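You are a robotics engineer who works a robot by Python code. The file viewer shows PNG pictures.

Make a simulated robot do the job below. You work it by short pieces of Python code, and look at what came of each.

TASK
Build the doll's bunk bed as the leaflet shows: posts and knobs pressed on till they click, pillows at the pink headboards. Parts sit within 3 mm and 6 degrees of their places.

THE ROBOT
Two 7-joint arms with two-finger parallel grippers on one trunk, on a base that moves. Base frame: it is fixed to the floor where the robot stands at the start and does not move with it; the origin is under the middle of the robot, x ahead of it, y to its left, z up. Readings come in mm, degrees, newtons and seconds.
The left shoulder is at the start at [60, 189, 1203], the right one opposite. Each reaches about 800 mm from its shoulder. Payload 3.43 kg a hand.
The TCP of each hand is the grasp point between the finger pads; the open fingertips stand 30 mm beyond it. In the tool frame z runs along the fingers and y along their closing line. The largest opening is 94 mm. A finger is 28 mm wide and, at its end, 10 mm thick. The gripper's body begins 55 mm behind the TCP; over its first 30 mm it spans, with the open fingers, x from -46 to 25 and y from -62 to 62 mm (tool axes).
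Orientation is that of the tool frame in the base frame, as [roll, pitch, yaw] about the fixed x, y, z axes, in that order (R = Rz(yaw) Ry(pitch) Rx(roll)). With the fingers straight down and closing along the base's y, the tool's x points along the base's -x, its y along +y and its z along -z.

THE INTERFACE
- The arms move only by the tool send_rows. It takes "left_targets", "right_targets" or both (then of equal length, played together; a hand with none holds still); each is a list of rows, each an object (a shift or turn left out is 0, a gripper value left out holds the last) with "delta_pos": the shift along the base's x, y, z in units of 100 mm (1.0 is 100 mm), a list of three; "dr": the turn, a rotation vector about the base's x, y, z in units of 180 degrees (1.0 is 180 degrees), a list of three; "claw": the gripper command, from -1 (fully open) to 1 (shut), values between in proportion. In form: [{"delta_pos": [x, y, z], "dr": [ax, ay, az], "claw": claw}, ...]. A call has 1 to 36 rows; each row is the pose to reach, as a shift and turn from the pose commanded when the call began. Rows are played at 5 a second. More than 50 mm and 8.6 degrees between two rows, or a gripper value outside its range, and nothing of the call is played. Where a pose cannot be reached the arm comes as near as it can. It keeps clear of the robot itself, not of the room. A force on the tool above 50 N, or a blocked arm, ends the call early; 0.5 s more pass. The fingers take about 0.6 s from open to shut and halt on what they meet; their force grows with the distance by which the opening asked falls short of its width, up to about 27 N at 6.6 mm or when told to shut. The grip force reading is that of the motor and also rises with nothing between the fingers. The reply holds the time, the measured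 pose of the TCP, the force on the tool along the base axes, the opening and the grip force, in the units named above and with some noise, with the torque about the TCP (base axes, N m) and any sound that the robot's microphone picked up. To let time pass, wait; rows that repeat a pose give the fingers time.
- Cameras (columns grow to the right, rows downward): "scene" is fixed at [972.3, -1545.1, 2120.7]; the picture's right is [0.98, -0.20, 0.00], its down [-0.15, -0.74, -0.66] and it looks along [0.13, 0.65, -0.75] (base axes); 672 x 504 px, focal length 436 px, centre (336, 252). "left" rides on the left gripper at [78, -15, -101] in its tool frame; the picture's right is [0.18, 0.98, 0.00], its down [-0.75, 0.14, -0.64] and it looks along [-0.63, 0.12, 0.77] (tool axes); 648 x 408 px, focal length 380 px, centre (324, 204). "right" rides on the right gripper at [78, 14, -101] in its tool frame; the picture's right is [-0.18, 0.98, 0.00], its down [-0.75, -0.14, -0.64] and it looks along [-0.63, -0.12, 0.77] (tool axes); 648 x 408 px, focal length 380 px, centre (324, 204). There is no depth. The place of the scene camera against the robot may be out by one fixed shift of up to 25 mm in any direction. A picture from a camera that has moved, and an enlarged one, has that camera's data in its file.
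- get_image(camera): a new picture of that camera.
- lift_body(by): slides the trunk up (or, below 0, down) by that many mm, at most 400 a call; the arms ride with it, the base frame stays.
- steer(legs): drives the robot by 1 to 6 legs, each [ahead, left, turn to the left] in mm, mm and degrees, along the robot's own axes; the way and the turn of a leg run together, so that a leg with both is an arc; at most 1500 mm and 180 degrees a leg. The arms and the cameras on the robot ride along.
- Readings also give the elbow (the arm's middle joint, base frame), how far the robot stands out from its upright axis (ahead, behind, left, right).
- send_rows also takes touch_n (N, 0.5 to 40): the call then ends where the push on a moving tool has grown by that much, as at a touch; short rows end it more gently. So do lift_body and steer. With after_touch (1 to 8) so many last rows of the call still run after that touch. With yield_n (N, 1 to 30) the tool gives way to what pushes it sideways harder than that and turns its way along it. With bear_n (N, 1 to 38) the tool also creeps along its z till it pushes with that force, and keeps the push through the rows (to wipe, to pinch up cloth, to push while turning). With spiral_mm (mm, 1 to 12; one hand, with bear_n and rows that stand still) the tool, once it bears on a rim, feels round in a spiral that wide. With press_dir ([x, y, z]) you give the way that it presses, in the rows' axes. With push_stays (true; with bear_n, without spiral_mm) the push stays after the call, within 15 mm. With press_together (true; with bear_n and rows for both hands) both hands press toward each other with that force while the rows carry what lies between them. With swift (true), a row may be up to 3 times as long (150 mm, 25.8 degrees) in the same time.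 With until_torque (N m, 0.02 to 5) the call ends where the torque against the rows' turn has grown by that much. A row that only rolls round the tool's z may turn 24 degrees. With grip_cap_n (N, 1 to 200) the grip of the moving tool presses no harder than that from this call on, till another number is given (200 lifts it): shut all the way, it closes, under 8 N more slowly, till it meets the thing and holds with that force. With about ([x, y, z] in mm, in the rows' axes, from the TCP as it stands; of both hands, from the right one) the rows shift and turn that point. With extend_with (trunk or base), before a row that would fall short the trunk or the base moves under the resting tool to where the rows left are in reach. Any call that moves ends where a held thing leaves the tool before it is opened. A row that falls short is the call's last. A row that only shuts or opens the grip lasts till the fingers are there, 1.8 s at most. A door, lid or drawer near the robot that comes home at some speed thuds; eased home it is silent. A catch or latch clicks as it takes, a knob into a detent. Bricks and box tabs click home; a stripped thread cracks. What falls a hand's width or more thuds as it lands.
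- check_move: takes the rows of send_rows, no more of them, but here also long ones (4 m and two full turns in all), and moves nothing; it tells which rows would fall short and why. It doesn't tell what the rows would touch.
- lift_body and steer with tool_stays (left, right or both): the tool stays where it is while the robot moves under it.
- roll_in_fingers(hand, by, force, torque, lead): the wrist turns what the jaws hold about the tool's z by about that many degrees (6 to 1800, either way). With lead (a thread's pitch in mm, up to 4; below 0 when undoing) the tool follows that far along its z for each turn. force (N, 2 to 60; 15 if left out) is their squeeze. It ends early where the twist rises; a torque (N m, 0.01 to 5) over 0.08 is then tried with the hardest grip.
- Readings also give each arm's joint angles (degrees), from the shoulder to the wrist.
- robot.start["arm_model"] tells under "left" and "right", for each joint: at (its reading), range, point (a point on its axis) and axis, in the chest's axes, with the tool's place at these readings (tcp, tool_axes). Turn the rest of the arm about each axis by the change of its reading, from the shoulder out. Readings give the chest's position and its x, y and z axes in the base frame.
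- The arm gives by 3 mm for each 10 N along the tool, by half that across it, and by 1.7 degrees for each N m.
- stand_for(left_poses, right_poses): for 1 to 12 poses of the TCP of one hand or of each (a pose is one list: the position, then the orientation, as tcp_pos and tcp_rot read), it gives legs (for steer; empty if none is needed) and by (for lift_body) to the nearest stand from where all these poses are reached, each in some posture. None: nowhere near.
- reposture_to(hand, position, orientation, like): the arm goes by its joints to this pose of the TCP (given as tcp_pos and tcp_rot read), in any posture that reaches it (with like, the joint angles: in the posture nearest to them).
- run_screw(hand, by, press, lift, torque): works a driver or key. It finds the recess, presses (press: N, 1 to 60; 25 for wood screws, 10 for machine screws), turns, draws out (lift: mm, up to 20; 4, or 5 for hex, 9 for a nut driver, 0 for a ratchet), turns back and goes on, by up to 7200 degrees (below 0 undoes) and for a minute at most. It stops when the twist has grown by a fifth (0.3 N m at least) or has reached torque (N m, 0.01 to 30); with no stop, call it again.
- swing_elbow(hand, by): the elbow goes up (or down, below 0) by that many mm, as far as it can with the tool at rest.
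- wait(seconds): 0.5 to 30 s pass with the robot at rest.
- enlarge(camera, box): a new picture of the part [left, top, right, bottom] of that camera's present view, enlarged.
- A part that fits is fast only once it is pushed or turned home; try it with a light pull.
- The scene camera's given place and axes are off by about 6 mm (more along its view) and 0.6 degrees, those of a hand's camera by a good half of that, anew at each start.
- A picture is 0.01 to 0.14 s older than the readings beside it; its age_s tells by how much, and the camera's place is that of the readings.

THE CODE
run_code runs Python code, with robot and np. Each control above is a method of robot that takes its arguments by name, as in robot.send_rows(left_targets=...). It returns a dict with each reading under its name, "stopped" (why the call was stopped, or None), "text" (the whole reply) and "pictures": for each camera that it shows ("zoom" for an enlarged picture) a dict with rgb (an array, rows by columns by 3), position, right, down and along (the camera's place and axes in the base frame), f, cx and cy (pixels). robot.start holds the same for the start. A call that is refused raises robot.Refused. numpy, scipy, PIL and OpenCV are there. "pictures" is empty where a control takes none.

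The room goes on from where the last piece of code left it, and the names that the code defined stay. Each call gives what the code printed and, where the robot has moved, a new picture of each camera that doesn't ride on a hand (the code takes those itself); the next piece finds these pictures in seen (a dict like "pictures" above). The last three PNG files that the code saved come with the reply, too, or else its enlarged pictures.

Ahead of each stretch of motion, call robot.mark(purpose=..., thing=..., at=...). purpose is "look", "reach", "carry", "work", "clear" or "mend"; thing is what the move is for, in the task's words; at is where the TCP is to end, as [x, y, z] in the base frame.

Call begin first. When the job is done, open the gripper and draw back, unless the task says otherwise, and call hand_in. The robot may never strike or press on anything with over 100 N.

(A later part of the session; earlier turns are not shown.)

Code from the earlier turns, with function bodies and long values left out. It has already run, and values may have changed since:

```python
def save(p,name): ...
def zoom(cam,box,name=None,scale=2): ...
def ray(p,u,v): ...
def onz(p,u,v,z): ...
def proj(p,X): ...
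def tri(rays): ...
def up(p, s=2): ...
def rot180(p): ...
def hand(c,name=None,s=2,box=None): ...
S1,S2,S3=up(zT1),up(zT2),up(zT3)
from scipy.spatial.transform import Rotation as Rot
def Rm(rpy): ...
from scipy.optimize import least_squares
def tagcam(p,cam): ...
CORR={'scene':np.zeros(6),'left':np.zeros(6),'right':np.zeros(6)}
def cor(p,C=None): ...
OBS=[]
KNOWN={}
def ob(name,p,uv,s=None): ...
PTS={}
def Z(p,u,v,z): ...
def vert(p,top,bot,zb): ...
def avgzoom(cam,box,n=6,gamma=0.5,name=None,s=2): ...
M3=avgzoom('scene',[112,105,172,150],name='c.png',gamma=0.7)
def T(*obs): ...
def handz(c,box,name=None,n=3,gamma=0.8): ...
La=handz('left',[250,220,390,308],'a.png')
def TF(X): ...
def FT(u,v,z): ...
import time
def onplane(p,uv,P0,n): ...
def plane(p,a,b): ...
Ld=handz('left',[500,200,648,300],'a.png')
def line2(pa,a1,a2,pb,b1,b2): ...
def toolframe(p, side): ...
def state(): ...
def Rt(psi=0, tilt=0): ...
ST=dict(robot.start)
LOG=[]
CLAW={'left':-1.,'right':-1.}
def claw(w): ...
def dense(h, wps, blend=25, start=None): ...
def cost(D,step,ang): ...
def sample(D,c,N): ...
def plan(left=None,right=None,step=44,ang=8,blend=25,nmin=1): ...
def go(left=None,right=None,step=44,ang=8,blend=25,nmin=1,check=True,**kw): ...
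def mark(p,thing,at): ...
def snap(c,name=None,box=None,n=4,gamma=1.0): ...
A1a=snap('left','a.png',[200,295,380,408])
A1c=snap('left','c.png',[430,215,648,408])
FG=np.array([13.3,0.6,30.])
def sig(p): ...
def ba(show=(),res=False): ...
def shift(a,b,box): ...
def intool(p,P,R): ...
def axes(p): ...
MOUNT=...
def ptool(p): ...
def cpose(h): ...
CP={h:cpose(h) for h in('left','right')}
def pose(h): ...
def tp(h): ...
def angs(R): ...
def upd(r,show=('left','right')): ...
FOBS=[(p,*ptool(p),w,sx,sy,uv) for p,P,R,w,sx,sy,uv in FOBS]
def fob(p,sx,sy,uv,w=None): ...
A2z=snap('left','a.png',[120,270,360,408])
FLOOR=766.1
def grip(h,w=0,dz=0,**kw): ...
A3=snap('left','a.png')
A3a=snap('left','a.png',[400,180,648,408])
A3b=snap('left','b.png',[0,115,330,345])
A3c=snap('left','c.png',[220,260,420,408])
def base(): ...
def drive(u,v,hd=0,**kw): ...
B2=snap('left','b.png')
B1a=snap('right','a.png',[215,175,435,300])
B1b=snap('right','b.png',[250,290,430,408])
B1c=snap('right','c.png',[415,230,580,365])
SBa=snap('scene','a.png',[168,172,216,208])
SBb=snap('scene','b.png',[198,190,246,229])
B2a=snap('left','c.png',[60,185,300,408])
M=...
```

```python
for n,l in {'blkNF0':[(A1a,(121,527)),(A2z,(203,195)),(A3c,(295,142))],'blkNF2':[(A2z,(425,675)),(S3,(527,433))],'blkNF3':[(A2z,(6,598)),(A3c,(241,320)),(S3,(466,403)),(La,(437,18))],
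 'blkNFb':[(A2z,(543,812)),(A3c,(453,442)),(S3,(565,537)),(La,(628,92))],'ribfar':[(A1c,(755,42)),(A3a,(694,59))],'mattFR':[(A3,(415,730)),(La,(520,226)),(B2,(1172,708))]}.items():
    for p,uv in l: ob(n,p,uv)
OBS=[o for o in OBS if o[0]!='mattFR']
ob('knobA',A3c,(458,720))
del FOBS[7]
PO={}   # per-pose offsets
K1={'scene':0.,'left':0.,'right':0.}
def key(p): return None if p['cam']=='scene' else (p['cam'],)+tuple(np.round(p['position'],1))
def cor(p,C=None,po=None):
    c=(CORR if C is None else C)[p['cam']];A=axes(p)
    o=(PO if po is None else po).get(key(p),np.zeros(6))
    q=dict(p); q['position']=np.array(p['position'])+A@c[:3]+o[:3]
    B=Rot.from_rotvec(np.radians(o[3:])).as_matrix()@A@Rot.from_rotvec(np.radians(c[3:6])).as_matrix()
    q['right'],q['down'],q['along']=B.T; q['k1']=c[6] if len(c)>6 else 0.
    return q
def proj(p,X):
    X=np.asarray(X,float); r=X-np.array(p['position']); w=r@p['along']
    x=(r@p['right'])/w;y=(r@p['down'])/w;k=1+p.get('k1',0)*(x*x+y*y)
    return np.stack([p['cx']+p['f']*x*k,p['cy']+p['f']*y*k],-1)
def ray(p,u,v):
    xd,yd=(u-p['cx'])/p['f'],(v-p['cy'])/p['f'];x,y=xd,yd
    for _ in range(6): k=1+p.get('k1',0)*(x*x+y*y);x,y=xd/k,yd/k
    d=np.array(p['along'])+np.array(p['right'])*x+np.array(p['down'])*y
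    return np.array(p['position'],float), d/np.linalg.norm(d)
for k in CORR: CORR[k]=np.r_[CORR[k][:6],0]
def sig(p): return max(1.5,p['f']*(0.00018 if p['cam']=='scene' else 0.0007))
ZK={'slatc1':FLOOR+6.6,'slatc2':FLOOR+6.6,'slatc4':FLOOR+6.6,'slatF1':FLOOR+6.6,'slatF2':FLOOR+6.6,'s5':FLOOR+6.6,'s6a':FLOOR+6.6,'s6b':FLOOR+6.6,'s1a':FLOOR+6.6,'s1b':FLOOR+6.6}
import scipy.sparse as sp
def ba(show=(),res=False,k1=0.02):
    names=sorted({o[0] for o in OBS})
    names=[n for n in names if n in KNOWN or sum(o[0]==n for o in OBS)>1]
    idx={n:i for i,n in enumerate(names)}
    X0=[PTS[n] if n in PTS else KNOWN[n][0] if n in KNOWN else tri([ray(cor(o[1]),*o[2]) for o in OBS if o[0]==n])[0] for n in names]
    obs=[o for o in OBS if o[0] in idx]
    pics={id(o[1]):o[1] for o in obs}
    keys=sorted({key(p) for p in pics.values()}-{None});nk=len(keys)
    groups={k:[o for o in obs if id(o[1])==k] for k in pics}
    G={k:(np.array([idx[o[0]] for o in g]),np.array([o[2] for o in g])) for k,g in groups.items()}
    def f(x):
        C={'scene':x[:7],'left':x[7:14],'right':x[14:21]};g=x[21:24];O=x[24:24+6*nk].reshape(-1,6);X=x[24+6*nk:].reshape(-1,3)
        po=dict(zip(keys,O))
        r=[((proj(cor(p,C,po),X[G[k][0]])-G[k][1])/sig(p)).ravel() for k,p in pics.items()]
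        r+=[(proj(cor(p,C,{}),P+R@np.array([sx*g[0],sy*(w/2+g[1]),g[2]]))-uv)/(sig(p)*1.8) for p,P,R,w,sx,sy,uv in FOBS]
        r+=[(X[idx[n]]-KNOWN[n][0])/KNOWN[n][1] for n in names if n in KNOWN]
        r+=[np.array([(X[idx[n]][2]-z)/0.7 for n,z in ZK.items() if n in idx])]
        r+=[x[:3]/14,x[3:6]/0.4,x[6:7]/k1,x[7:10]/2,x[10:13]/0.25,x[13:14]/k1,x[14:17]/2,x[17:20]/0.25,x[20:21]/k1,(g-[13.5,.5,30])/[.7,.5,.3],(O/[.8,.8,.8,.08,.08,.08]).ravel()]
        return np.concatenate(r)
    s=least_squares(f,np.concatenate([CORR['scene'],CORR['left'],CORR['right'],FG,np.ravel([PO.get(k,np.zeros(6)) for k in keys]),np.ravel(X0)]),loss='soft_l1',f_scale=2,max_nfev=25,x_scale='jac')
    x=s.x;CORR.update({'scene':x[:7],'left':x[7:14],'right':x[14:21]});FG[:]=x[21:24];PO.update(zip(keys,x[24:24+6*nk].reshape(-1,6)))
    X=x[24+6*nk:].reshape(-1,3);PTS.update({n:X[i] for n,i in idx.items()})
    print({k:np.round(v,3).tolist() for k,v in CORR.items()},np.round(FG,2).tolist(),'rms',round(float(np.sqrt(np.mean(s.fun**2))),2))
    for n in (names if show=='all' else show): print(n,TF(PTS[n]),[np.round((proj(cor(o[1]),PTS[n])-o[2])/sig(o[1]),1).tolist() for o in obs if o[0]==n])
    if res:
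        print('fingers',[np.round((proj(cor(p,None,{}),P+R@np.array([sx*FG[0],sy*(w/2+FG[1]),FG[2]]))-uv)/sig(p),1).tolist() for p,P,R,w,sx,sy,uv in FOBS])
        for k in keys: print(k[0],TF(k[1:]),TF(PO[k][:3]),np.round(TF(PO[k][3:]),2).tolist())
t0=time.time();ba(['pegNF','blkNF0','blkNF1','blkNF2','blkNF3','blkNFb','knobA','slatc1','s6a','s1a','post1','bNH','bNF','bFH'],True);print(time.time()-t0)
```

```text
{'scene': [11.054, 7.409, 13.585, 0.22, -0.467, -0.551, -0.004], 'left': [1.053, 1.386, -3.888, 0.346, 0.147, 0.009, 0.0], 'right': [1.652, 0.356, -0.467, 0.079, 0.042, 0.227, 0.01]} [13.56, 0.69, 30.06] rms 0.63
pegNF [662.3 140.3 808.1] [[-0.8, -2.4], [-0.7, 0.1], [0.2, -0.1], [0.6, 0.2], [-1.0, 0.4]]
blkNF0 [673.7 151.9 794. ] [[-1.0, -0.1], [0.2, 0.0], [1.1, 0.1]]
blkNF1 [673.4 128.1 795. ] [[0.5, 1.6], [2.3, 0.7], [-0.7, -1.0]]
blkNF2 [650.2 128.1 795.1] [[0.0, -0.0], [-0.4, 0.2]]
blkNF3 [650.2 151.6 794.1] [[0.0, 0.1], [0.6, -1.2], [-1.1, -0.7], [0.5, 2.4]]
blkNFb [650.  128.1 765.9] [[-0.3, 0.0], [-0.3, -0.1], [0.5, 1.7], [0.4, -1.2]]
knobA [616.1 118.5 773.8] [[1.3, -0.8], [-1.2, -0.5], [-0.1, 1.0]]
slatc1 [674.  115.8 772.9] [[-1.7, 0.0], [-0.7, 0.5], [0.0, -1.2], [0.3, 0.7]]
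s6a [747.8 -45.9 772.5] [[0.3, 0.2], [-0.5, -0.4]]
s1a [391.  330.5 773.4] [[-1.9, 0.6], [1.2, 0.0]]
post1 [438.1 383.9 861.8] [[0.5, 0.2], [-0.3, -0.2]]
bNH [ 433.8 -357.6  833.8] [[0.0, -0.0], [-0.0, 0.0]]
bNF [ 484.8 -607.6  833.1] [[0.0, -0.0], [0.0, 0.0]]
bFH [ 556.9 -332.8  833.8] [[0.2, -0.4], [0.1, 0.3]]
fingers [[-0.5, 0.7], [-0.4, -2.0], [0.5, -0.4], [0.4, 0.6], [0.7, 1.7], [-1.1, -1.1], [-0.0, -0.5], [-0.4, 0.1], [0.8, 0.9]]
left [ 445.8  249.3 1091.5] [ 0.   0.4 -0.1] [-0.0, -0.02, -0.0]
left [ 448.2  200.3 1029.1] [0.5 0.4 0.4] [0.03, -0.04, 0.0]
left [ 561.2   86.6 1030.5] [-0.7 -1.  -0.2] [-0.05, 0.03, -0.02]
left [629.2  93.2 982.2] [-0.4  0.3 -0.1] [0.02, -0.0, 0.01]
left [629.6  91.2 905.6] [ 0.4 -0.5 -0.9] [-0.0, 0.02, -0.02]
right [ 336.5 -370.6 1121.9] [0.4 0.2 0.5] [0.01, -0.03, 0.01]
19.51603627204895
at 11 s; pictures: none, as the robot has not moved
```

```python
ba([],k1=0.002)
pNH,pFH,pNF=[TF(PTS[k]) for k in('bNH','bFH','bNF')]
BC=((pFH+pNF)/2)[:2]; d=(pNH-pNF)[:2]; BPSI=np.degrees(np.arctan2(-d[0],d[1]))
def BT(a,b,z,c=None,psi=None):
    c=BC if c is None else c; s=np.radians(BPSI if psi is None else psi)
    return np.array([c[0]+a*np.cos(s)-b*np.sin(s),c[1]+a*np.sin(s)+b*np.cos(s),z])
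def TB(X,c=None,psi=None):
    c=BC if c is None else c; s=np.radians(BPSI if psi is None else psi);d=np.array(X[:2])-c
    return np.array([d[0]*np.cos(s)+d[1]*np.sin(s),-d[0]*np.sin(s)+d[1]*np.cos(s),X[2]])
print(BC,BPSI)
for n in ['bFH','bNH','bNF','cNH','cNHi','cFHi','cFHo','cNF','cNF2','h1','h2','st1','st2','st1b','n1a','n1b','n2a','n2b','n3a','n1a_']: print(n,TB(TF(PTS[n])))
print('near ledge',[TB(TF(Z(p,*uv,807))) for p,uv in [(B1b,(579,376)),(B1b,(746,308)),(B1b,(1125,156)),(B1c,(245,446)),(B1c,(541,326)),(B1c,(660,279))]])
print('near rail',[TB(TF(Z(p,*uv,820))) for p,uv in [(B1b,(378,531)),(B1b,(390,578)),(B1b,(900,313)),(B1b,(900,366)),(B1c,(893,240)),(B1c,(916,268))]])
print(TF(PTS['s5']),TF(PTS['rib']),TF(Z(Ld,873,648,772.7)),TF(Z(Ld,410,257,772.7)))
mark('reach','slat',(486.5,-53,803))
go(right=[((480,-70,880),Rt(-0.3),0),((486.5,-53,825),)],blend=40);
C1=snap('right','a.png');C1z=snap('right','b.png',[220,215,460,408])
```

```text
{'scene': [13.067, 7.798, 10.729, 0.209, -0.509, -0.525, -0.0], 'left': [1.045, 1.351, -3.899, 0.332, 0.151, 0.02, -0.0], 'right': [1.664, 0.298, -0.228, 0.055, 0.043, 0.215, 0.0]} [13.56, 0.69, 30.07] rms 0.63
[ 520.5 -470.5] 11.467457916709686
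bFH [ 62.8 127.6 833.9]
bNH [-62.8 127.8 833.8]
bNF [ -62.8 -127.6  833.3]
cNH [-75.3 139.2 821. ]
cNHi [-52.  116.1 821. ]
cFHi [ 50.7 116.4 820.5]
cFHo [ 74.2 115.8 820.4]
cNF [ -74.6 -139.6  819.6]
cNF2 [ -51.4 -139.   820.5]
h1 [-86.2 -34.6 790.8]
h2 [-86.1 -84.5 790.4]
st1 [-96.7 -19.8 790.1]
st2 [-96.7 -99.6 790.1]
st1b [-97.  -20.5 761.1]
n1a [ 58.2  85.6 807.5]
n1b [ 58.7  64.2 806.9]
n2a [ 57.9  11.  807.4]
n2b [ 58.8 -10.5 806.7]
n3a [ 58.  -63.7 807.2]
n1a_ [ 57.2  85.8 801.8]
near ledge [array([-58.4,  85.9, 807. ]), array([-58.4,  63.9, 807. ]), array([-58.5,  11.2, 807. ]), array([-58.5, -11.1, 807. ]), array([-58.4, -63.6, 807. ]), array([-58.5, -85.8, 807. ])]
near rail [array([-70.2, 115. , 820. ]), array([-75.3, 115.4, 820. ]), array([-69.8,  50.3, 820. ]), array([-75.3,  53.1, 820. ]), array([ -70.4, -113.6,  820. ]), array([ -75.4, -113.4,  820. ])]
[456.4 -44.9 772.5] [502.2 -19.9 772.5] [456.5 -63.7 772.7] [521.8 -64.9 772.7]
t=13.9 stopped=None 
right: T[487.5 -54.7 824.8] (rd[-1.3 -0.1  2.4]) ang[0.08, 0.11, -0.07] w0.0 g21.7 F[-0.4 -0.3 -0.5] M[0.02, -0.02, 0.0]
at 14 s; pictures: scene, a.png, b.png
```

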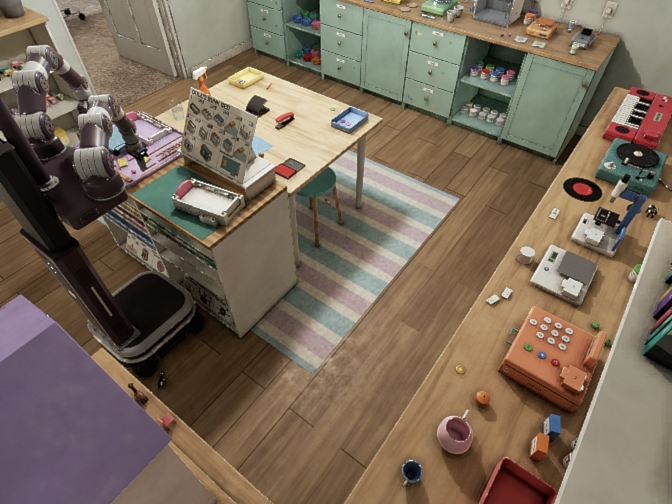

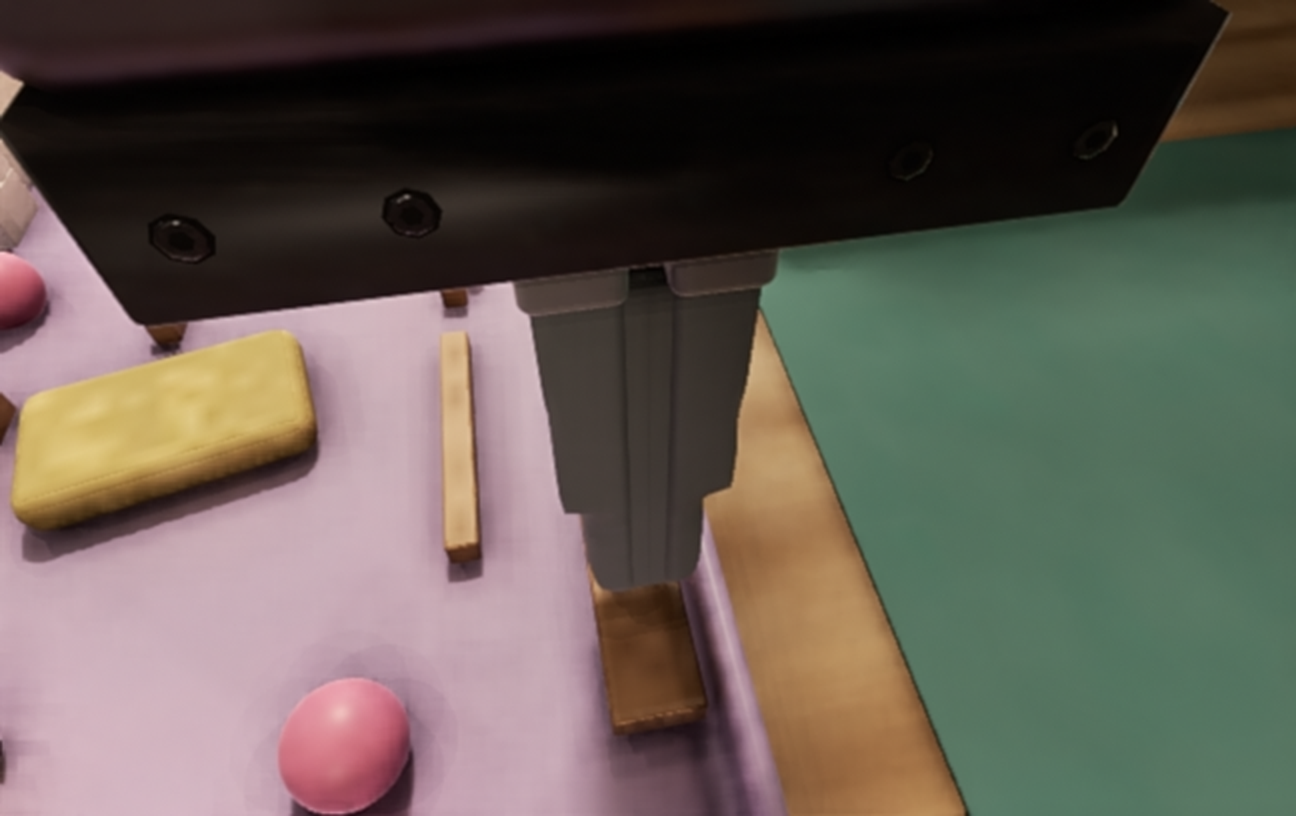

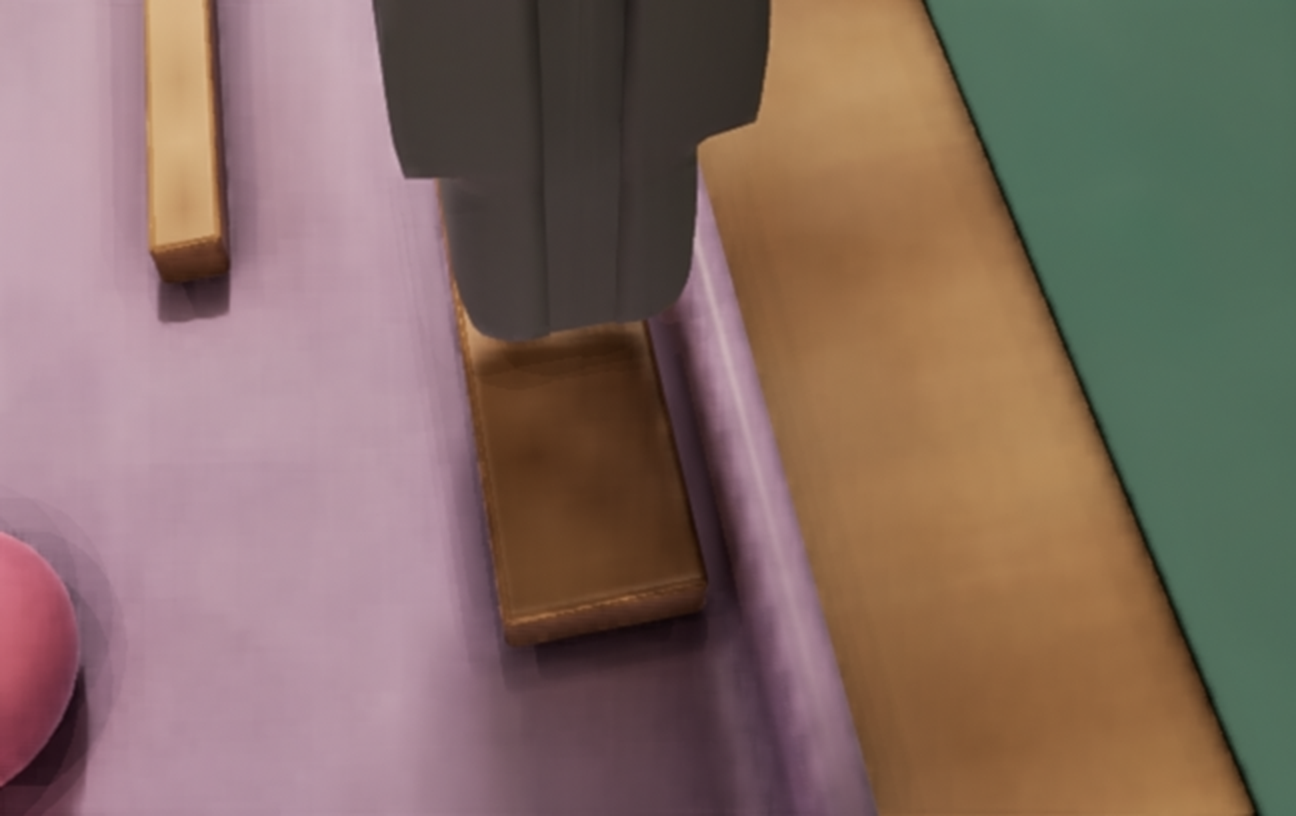

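```python
def Zt(p,uv,z):
    # table coordinates as this very picture gives them (no pose offset)
    return TF(onz(cor(p,None,{}),*uv,z))
print([Zt(C1z,uv,772.7) for uv in [(504,621),(706,580),(648,322),(151,252),(224,236)]],Zt(C1z,(790,560),783),tp('right'))
ob('s5',C1z,(504,621));ob('rib',C1z,(224,236));ob('knobC',C1,(344,745))
c=(Zt(C1z,(504,621),772.7)+Zt(C1z,(706,580),772.7))/2
go(right=[((c[0]+30,c[1]+0.8,808),)],step=12);
p=tp('right');go(right=[((p[0],p[1],p[2]-10),)],step=1.6,touch_n=3);
```

```text
[array([457. , -44. , 772.7]), array([457.1, -63.2, 772.7]), array([484. , -63.5, 772.7]), array([502. , -12.7, 772.7]), array([502.5, -20.5, 772.7])] [454.2 -69.5 783. ] [487.5 -54.7 824.8]
t=14.7 stopped=None 
right: T[485.7 -51.4 808.7] (rd[ 1.2 -0.9  2.1]) ang[-0.06, 0.18, -0.11] w0.0 g21.7 F[ 0.2 -0.3 -0.6] M[0.03, 0.0, 0.01]
t=16.8 stopped=stopped in row 8 (right hand): the force on the tool changed by as much as was asked; the commanded pose now lies on the row's line, as far along as the tool got {'stopped in row 8 (right hand)': "the force on the tool changed by as much as was asked; the commanded pose now lies on the row's line, as far along as the tool got"}
right: T[487.6 -53.  802.6] (rd[-0.4  0.7  1.1]) ang[0.11, 0.12, -0.1] w0.0 g21.6 F[-0.6  0.1  0.7] M[0.03, -0.01, -0.01]
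at 17 s; pictures: scene
```

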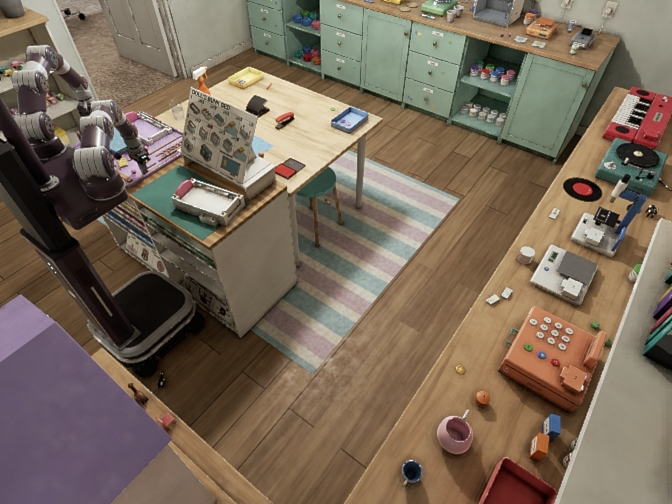

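```python
BIAS={'left':np.array([0,0,0.]),'right':np.array([0,0,-1.6])}  # reading minus camera-derived, tool axes
VAR={h:np.ones(3)*.3 for h in CP}; LASTF={h:np.zeros(3) for h in CP}; RD={'left':[],'right':[]}
def upd(r,show=('left','right'),pred=None):
    for k,v in r.items():
        if k!='pictures': ST[k]=v
    LOG.append(r.get('text'));s=''
    for h in('left','right'):
        Pc,Rc=cpose(h);Pr=np.array(ST[h+'_tcp_pos']);Rr=Rm(ST[h+'_tcp_rot'])
        if h in show: RD[h].append(Rc.T@(Pr-Pc))
        m=TF(.6*(Pr-Rc@BIAS[h])+.4*Pc);R=Rot.from_matrix([Rc,Rr]).mean([.4,.6]).as_matrix()
        F=TF(ST[h+'_ft_force']);old=TF(CP[h][0])
        if pred is not None and h not in pred:
            x=old;q=np.ones(3)*.15**2
        elif pred is not None:
            d=pred[h];x=old+d;q=.25**2+(.005*np.linalg.norm(d))**2+(d**2 if r['stopped'] else 0)+(.3*np.maximum(abs(F-LASTF[h])-1,0))**2
        else: x=m;q=np.ones(3)*100
        v=VAR[h]+q;v=np.where(abs(m-x)>2.5*np.sqrt(v+.25),v+(m-x)**2,v)
        k=v/(v+.25);x=x+k*(m-x);VAR[h]=(1-k)*v;LASTF[h]=F
        CP[h]=(FT(*x),R)
        if h in show: s+=f"{h}: T{x} (meas{m-x}) ang{np.round(angs(R),2).tolist()} w{ST[h+'_gripper_width']} g{ST[h+'_gripper_force']} F{F} M{np.round(TF(ST[h+'_ft_torque']),2).tolist()}\n"
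    extra={k:v for k,v in r.items() if k not in robot.start and k!='pictures' and 'allow a turn' not in k and not k.startswith('stopped')}
    print(f"t={ST['time_s']} stopped={(r['stopped'] or '')[:110]} {extra if extra else ''}\n"+s,end='')
    return r
def send(T_,**kw):
    r=robot.send_rows(**T_,**kw)
    for k,v in T_.items():
        if 'claw' in v[-1]: CLAW[k.split('_')[0]]=v[-1]['claw']
    soft=any(k in kw for k in('bear_n','yield_n','after_touch','extend_with'))
    return upd(r,[k.split('_')[0] for k in T_],None if soft else {k.split('_')[0]:TF(np.array(v[-1].get('delta_pos',[0,0,0]))*100) for k,v in T_.items()})
def go(left=None,right=None,step=44,ang=8,blend=25,nmin=1,check=True,**kw):
    T_=plan(left,right,step,ang,blend,nmin);N=len(next(iter(T_.values())))
    if N>36: raise Exception(f'{N} rows')
    if check:
        c=robot.check_move(**T_)
        if 'every row is in reach' not in c['text']: raise Exception(c['text'])
    return send(T_,**kw)
def row(du=0,dv=0,dz=0,w=None,dr=None):
    r={'delta_pos':(FT(du,dv,dz)/100).tolist()}
    if w is not None: r['claw']=claw(w)
    if dr is not None: r['dr']=(np.array(dr)/180).tolist()
    return r
def grip(h,w=0,dz=0,**kw): return send({h+'_targets':[row(dz=dz,w=w)]*(2 if dz else 1)},**kw)
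_snap=snap
def snap(c,name=None,box=None,n=3,gamma=1.0):
    p=_snap(c,name,box,n,gamma)
    if c!='scene':
        P,R=CP[c];m,A=MOUNT[c];p['position']=P+R@m;p['right'],p['down'],p['along']=(R@A).T
    return p
CP['right']=(FT(487.2,-52.5,802.3),CP['right'][1])
mark('work','slat',(487,-39.5,802))
send({'right_targets':[row(dz=-1.2),row(0,3,-1.2),row(0,8,-1.2),row(0,12,-1.2),row(0,13.5,-1.2),row(0,13.5,-1.2),row(0,13.5,3)]});
C2=snap('right','a.png',[200,200,480,408])
```

```text
t=18.4 stopped= 
right: T[486.9 -38.  804.6] (meas[-0.2  0.7 -0.5]) ang[0.11, 0.22, 0.06] w0.0 g21.4 F[0.3 0.2 0.1] M[0.01, -0.01, 0.02]
at 18 s; pictures: scene, a.png
```

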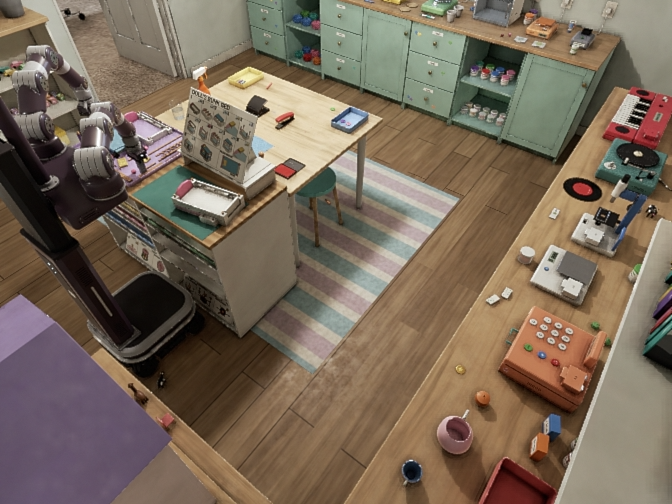

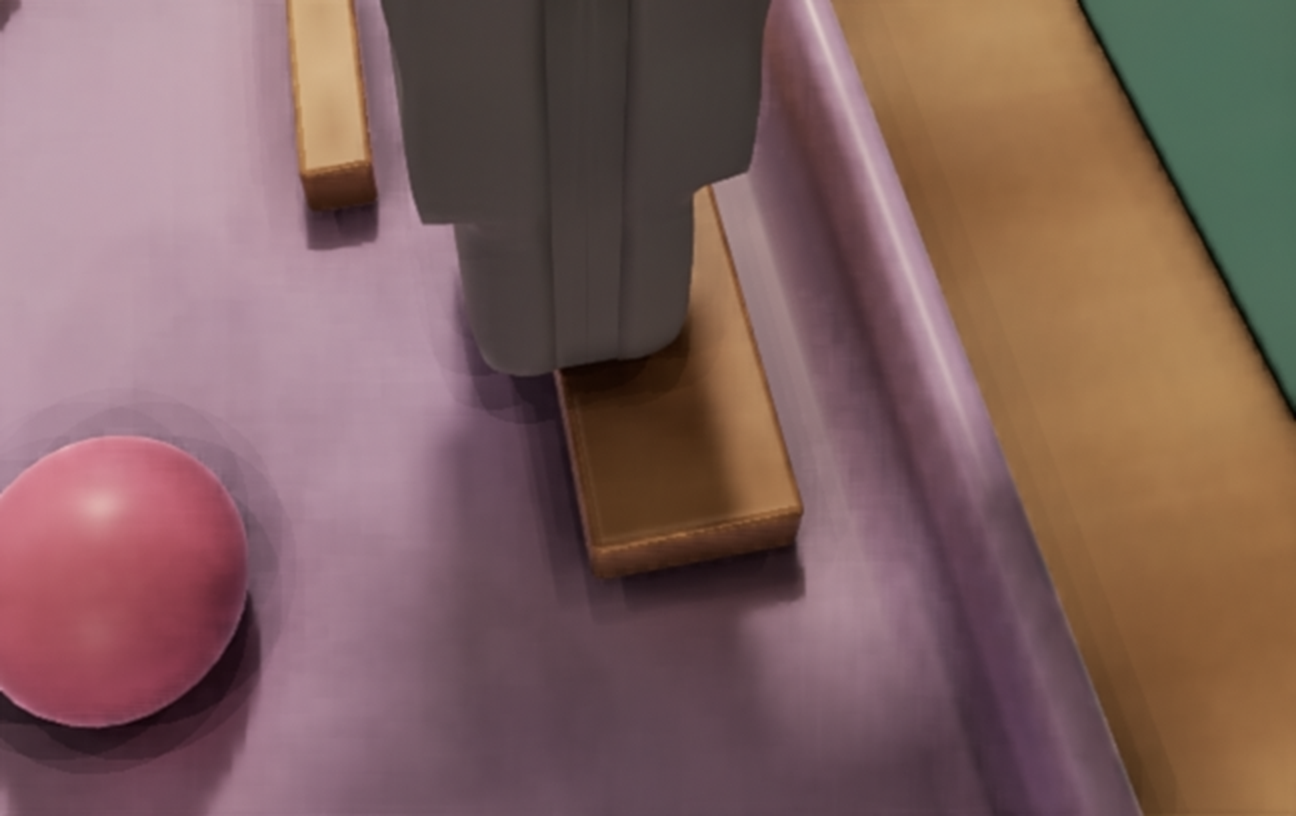

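```python
print([Zt(C2,uv,772.7) for uv in [(591,549),(802,509),(711,187),(303,172),(370,161)]],Zt(C2,(900,230),783),Zt(C2,(1050,580),783),tp('right'))
```

```text
[array([456.1, -35.1, 772.7]), array([456.2, -54.7, 772.7]), array([491.6, -54.8, 772.7]), array([501.5, -12.4, 772.7]), array([501.6, -19.5, 772.7])] [477.  -69.2 783. ] [443.1 -70.7 783. ] [486.9 -38.  804.6]
at 18 s; pictures: none, as the robot has not moved
```

```python
mark('reach','slat',(486.5,-43.5,797))
p=tp('right')
go(right=[((486.5,-43.3,p[2]),None,25)],nmin=3);
C3=snap('right','a.png',[200,200,480,408])
```

```text
t=19.2 stopped= 
right: T[486.5 -43.  805. ] (meas[-0.   0.3  0.4]) ang[0.02, 0.3, 0.03] w25.1 g0.1 F[-0.5 -0.5  0.4] M[-0.01, 0.03, 0.0]
at 19 s; pictures: scene, a.png
```

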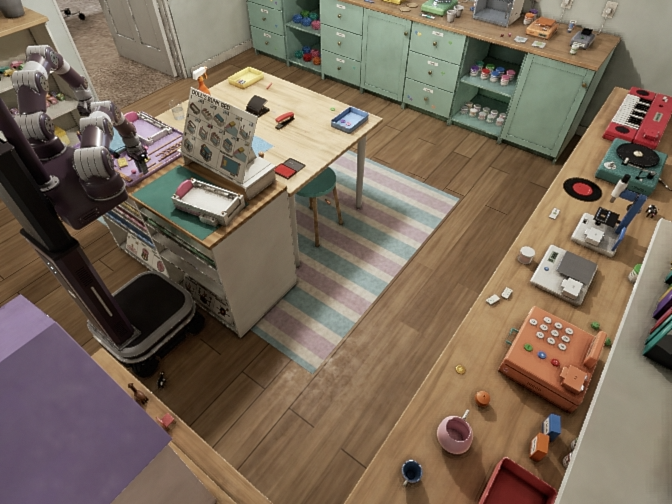

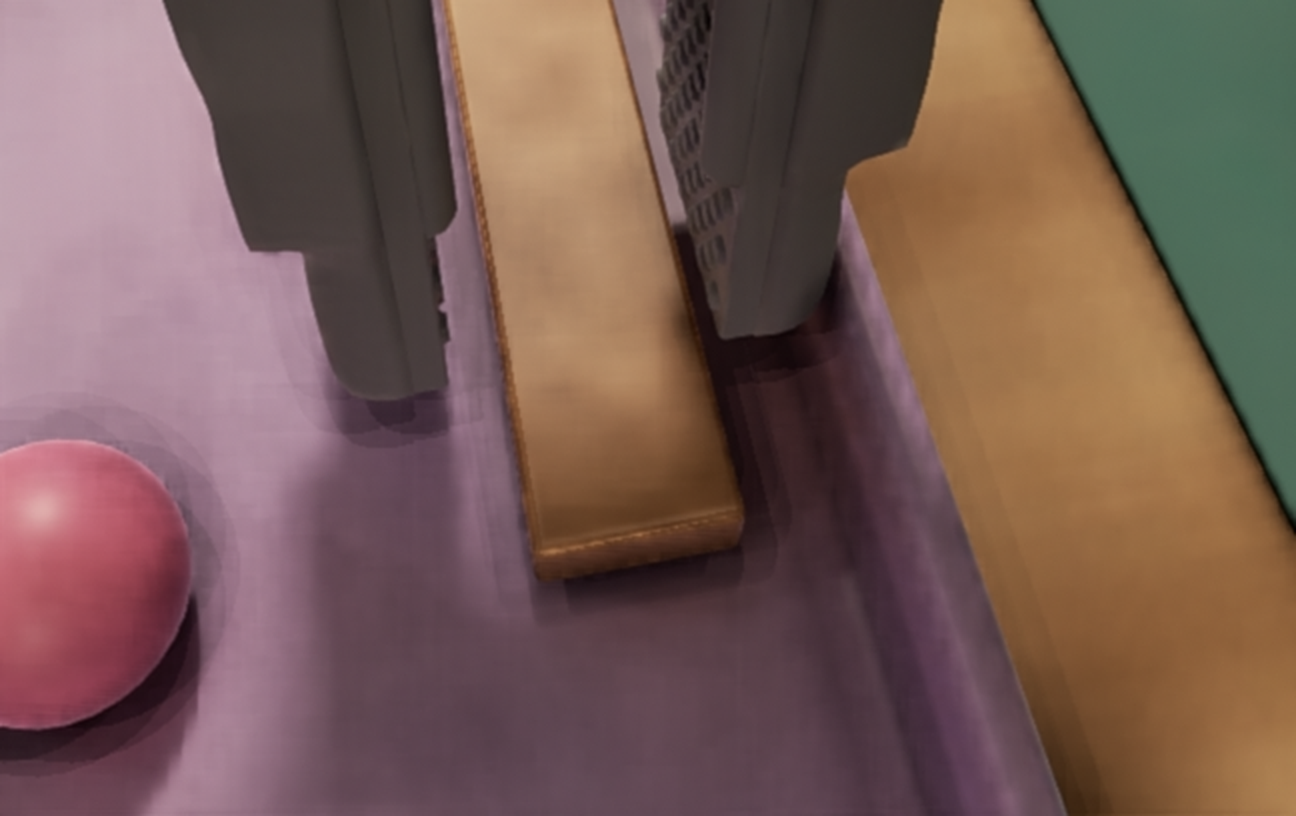

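```python
fob(C3,1,1,(446,389));fob(C3,1,-1,(722,337))
p=tp('right');r=go(right=[((p[0],p[1]-0.2,796.6),)],step=2.5,touch_n=3)
assert tp('right')[2]<798
grip('right',0)
assert 17<ST['right_gripper_width']<20
p=tp('right');tg=BT(-37.7,-74.8,856)
mark('carry','slat',BT(-37.7,-74.8,831))
go(right=[((p[0],p[1]+2,850),),((p[0],-200,905),),((tg[0],tg[1]+40,905),Rt(BPSI)),(tg,)],blend=40);
C4=snap('right','a.png');C4z=snap('right','b.png',[180,215,480,408])
```

```text
t=20.6 stopped=stopped in row 5 (right hand): the force on the tool changed by as much as was asked; the commanded pose now l 
right: T[486.1 -43.5 799.6] (meas[-0.6 -0.2  0. ]) ang[0.11, 0.35, -0.04] w24.6 g0.1 F[-0.9  1.7 -2.8] M[0.1, 0.02, -0.02]
Traceback (most recent call last):
  File "code40", line 4, in <module>
    assert tp('right')[2]<798
           ^^^^^^^^^^^^^^^^^^
AssertionError
at 21 s; pictures: scene
```

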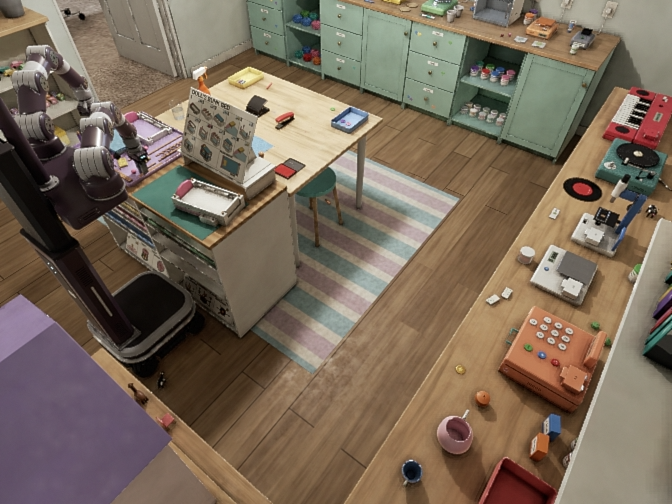

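```python
send({'right_targets':[row(0,1.5,-0.5),row(0,2.3,-2),row(0,2.3,-2.8)]});
grip('right',0);
C3b=snap('right','a.png',[200,200,480,408])
```

```text
t=21.5 stopped= 
right: T[486.3 -43.1 797.5] (meas[ 0.3 -0.1  0.3]) ang[-0.08, 0.27, 0.02] w24.8 g0.0 F[-0.3 -0.3  0. ] M[-0.0, 0.03, -0.04]
t=22.1 stopped= {'left_mean force': [0.15, -0.13, -0.33], 'right_mean force': [0.02, 0.2, -0.18]}
right: T[485.9 -43.4 797.6] (meas[-0.5 -0.2  0.1]) ang[0.03, -0.03, 0.1] w18.8 g27.0 F[0.3 0.3 0.1] M[0.01, 0.0, 0.03]
at 22 s; pictures: scene, a.png
```

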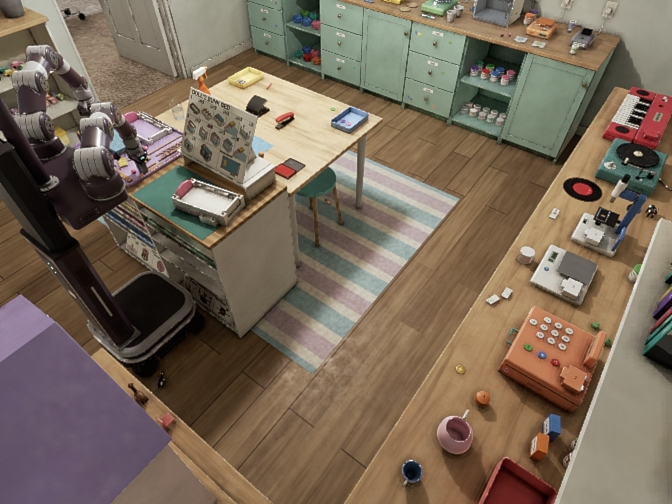

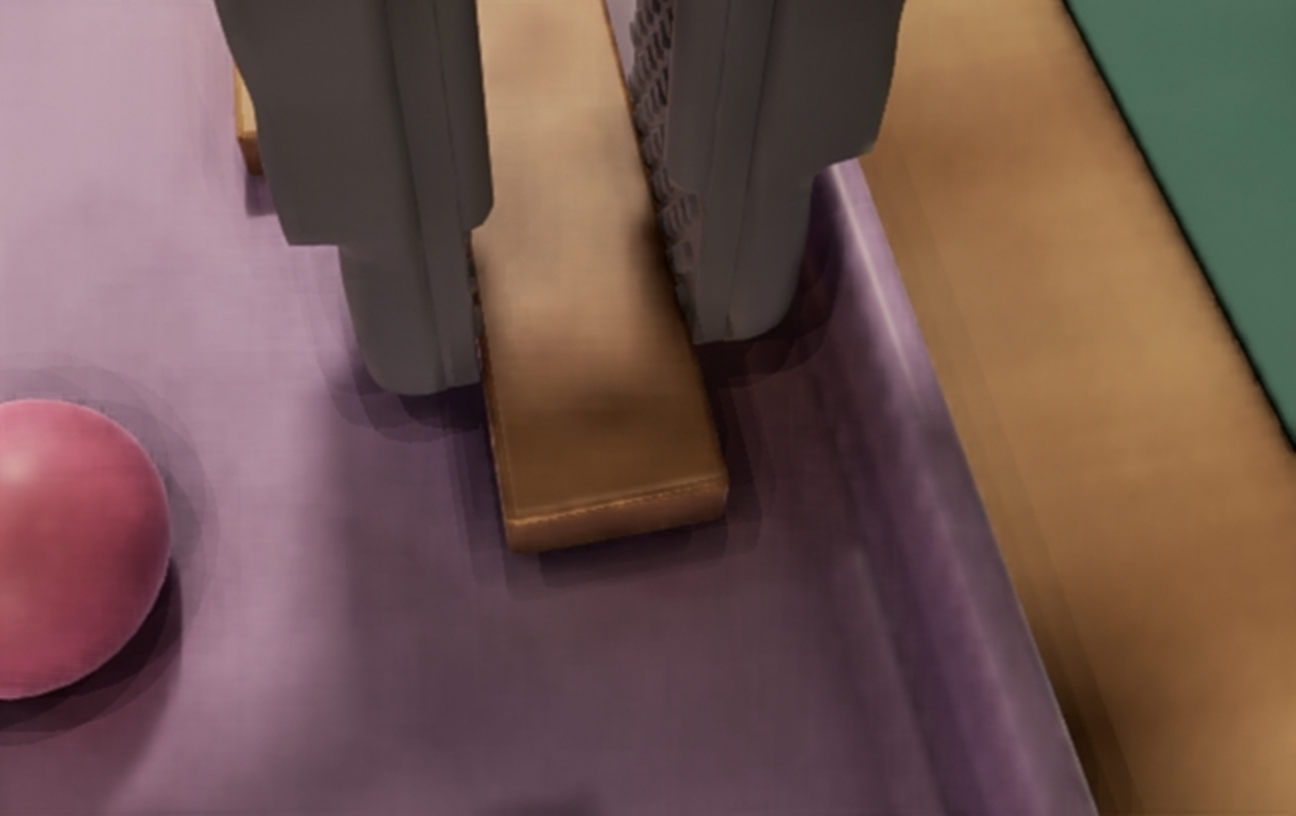

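```python
print(Zt(C3b,(238,139),772.7),[Zt(C3b,uv,772.7) for uv in [(507,521),(727,482)]],[Zt(C3,uv,772.7) for uv in [(533,553),(743,514)]])
p=tp('right');tg=BT(-38,-74.8,857)
mark('carry','slat',BT(-38,-74.8,832))
go(right=[((p[0],p[1]+2,850),),((p[0],-200,905),),((tg[0],tg[1]+40,905),Rt(BPSI)),(tg,)],blend=40);
C4=snap('right','a.png');C4z=snap('right','b.png',[180,215,480,408])
```

```text
[501.  -12.1 772.7] [array([456.4, -33.4, 772.7]), array([456.3, -52.8, 772.7])] [array([456.3, -35. , 772.7]), array([456.3, -54.4, 772.7])]
t=25.6 stopped= 
right: T[ 498.9 -550.1  858.7] (meas[0.  0.  0.1]) ang[-0.14, 0.09, 11.05] w18.8 g27.1 F[ 0.2  0.6 -0.2] M[-0.01, 0.03, 0.05]
at 26 s; pictures: scene, a.png, b.png
```

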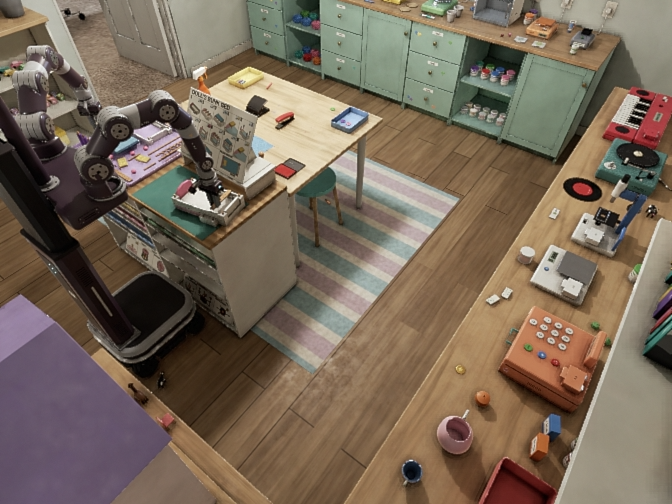

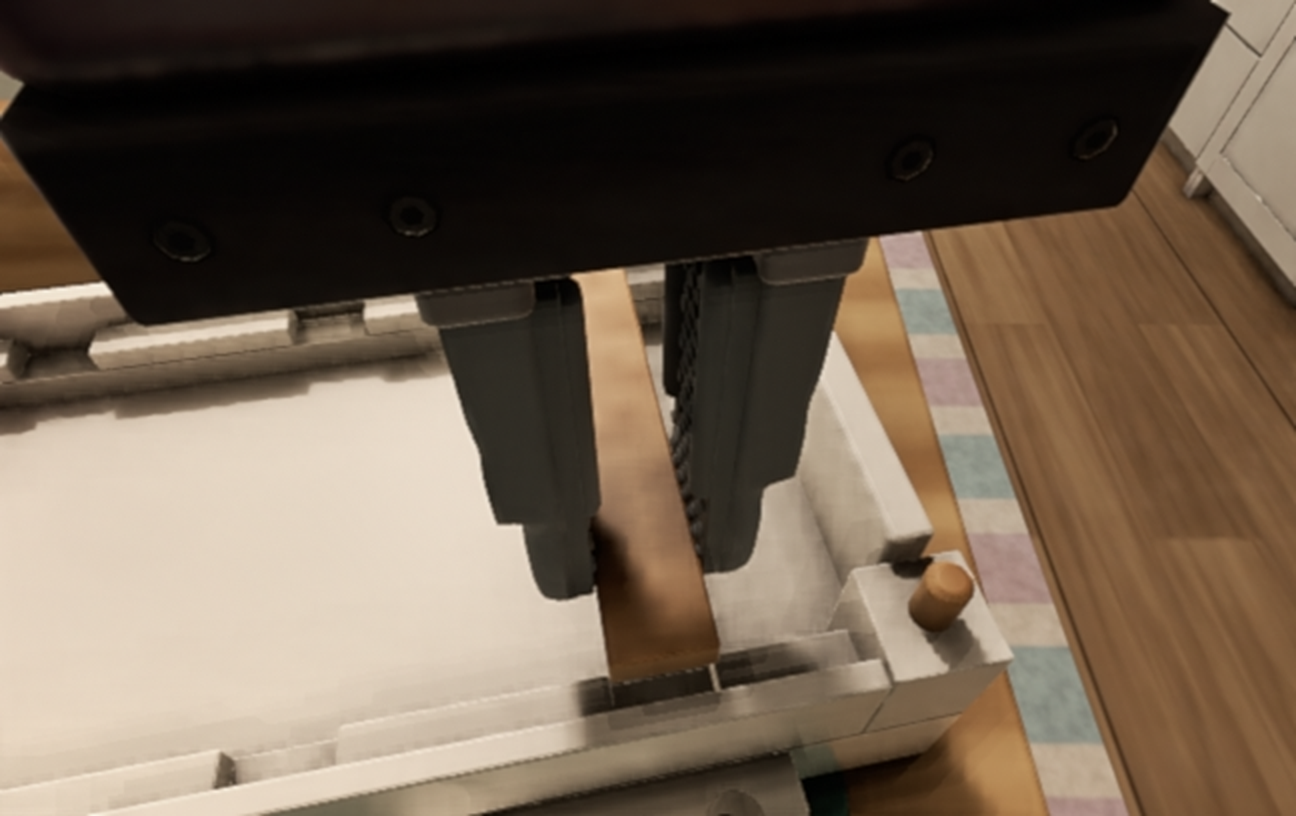

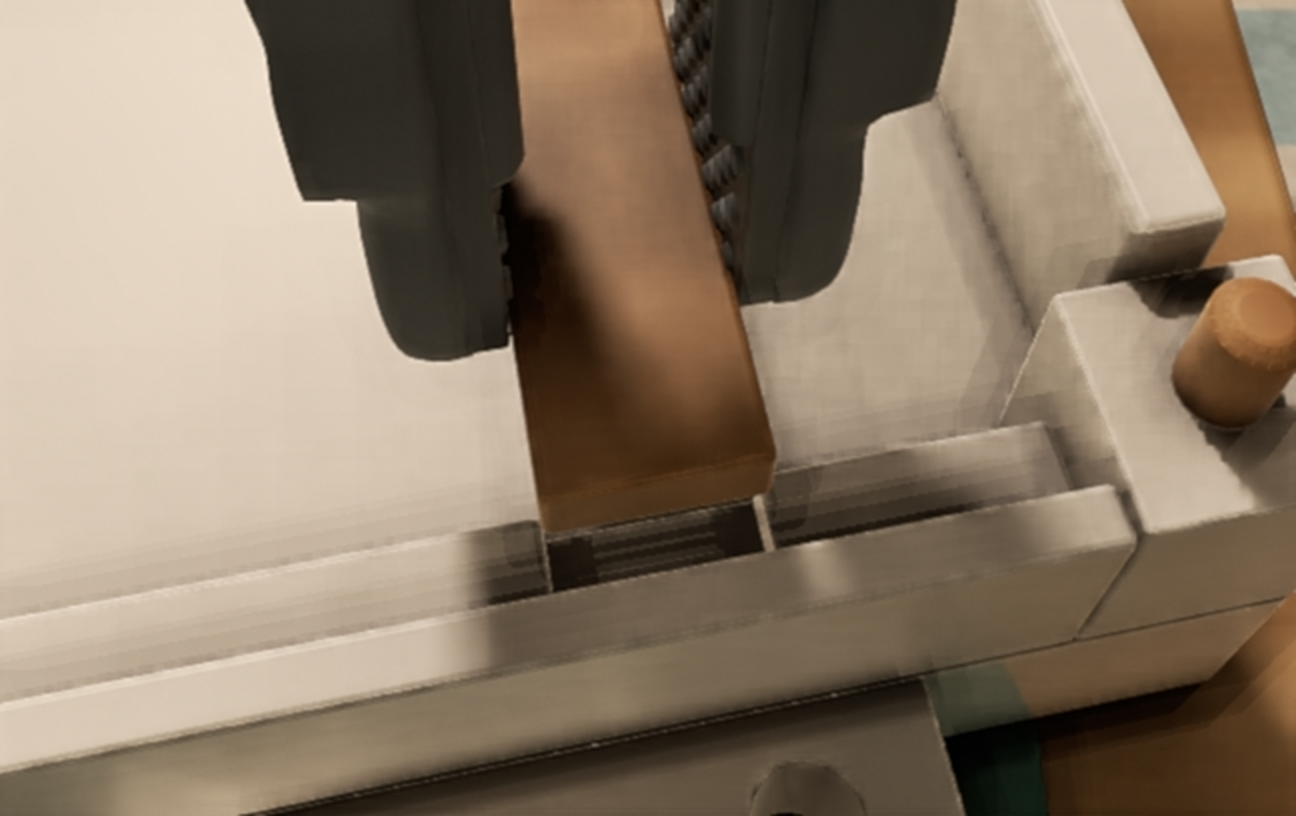

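```python
def fitframe(obs,c0=None,psi0=None,fitz=False,verbose=True):
    # obs: (picture, model point, pixel); returns centre, yaw (and z shift) as these pictures give them
    c0=BC if c0 is None else c0;psi0=BPSI if psi0 is None else psi0
    def f(x):
        r=[(proj(cor(p,None,{}),FT(*BT(m[0],m[1],m[2]+x[3],x[:2],x[2])))-uv)/max(1.5,p['f']*.0012) for p,m,uv in obs]
        return np.concatenate(r+[[x[3]/(5 if fitz else .3),(x[2]-psi0)/1.5]])
    s=least_squares(f,[*c0,psi0,0],loss='soft_l1')
    if verbose: print('frame',s.x[:2],round(s.x[2],2),'dz',round(s.x[3],2),'res',np.round(s.fun[:-2].reshape(-1,2),1).tolist())
    return s.x[:2],s.x[2]
c,psi=fitframe([(C4z,(-58.4,-63.8,807),(538,520)),(C4z,(-51,-115.8,820.5),(1057,296)),(C4z,(-74.6,-115.8,820.5),(1146,533)),(C4z,(-62.8,-127.7,833.5),(1262,312)),
 (C4,(-58.4,11,807),(220,752)),(C4,(-58.4,-11,807),(337,727)),(C4,(58.4,63.8,807),(90,352)),(C4,(58.4,11,807),(292,320))])
zt=tp('right')[2]-24.9
e=[TB(Zt(C4z,uv,zt),c,psi) for uv in [(539,501),(776,456)]];print(e,TB(tp('right'),c,psi))
print([TB(Zt(C4,uv,zt),c,psi) for uv in [(624,270),(718,648)]])
```

```text
frame [ 521.  -470.4] 11.24 dz -0.16 res [[-0.8, -0.1], [-2.1, -1.8], [1.9, 0.0], [1.0, 3.4], [-0.5, -2.0], [0.9, -0.3], [0.1, 0.1], [-3.2, 5.0]]
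[array([-67.1, -63.7, 833.8]), array([-67. , -83.2, 833.8])] [-37.3 -73.8 858.7]
[array([ 33.5, -83.5, 833.8]), array([-67.3, -82.6, 833.8])]
at 26 s; pictures: none, as the robot has not moved
```

```python
def bd(a,b,z=0): s=np.radians(BPSI);return np.array([a*np.cos(s)-b*np.sin(s),a*np.sin(s)+b*np.cos(s),z])
p=tp('right')+bd(-0.9,-1.3)
go(right=[((p[0],p[1],842),Rt(11.4))],step=8)
go(right=[((p[0],p[1],828),)],step=1.8,touch_n=2.5)
C5=snap('right','a.png',[130,130,530,408])
```

```text
t=26.6 stopped= 
right: T[ 497.6 -551.1  841.1] (meas[-0.5  0.4 -0.7]) ang[0.06, -0.23, 11.69] w18.8 g27.5 F[ 0.4 -0.2  0.3] M[-0.03, -0.02, 0.0]
t=28.5 stopped=stopped in row 7 (right hand): the force on the tool changed by as much as was asked; the commanded pose now l 
right: T[ 497.4 -552.1  832.7] (meas[-0.3 -0.3  0. ]) ang[0.11, -0.26, 11.68] w18.8 g26.7 F[-0.1  0.9 -0.9] M[0.04, -0.02, -0.05]
at 29 s; pictures: scene, a.png
```

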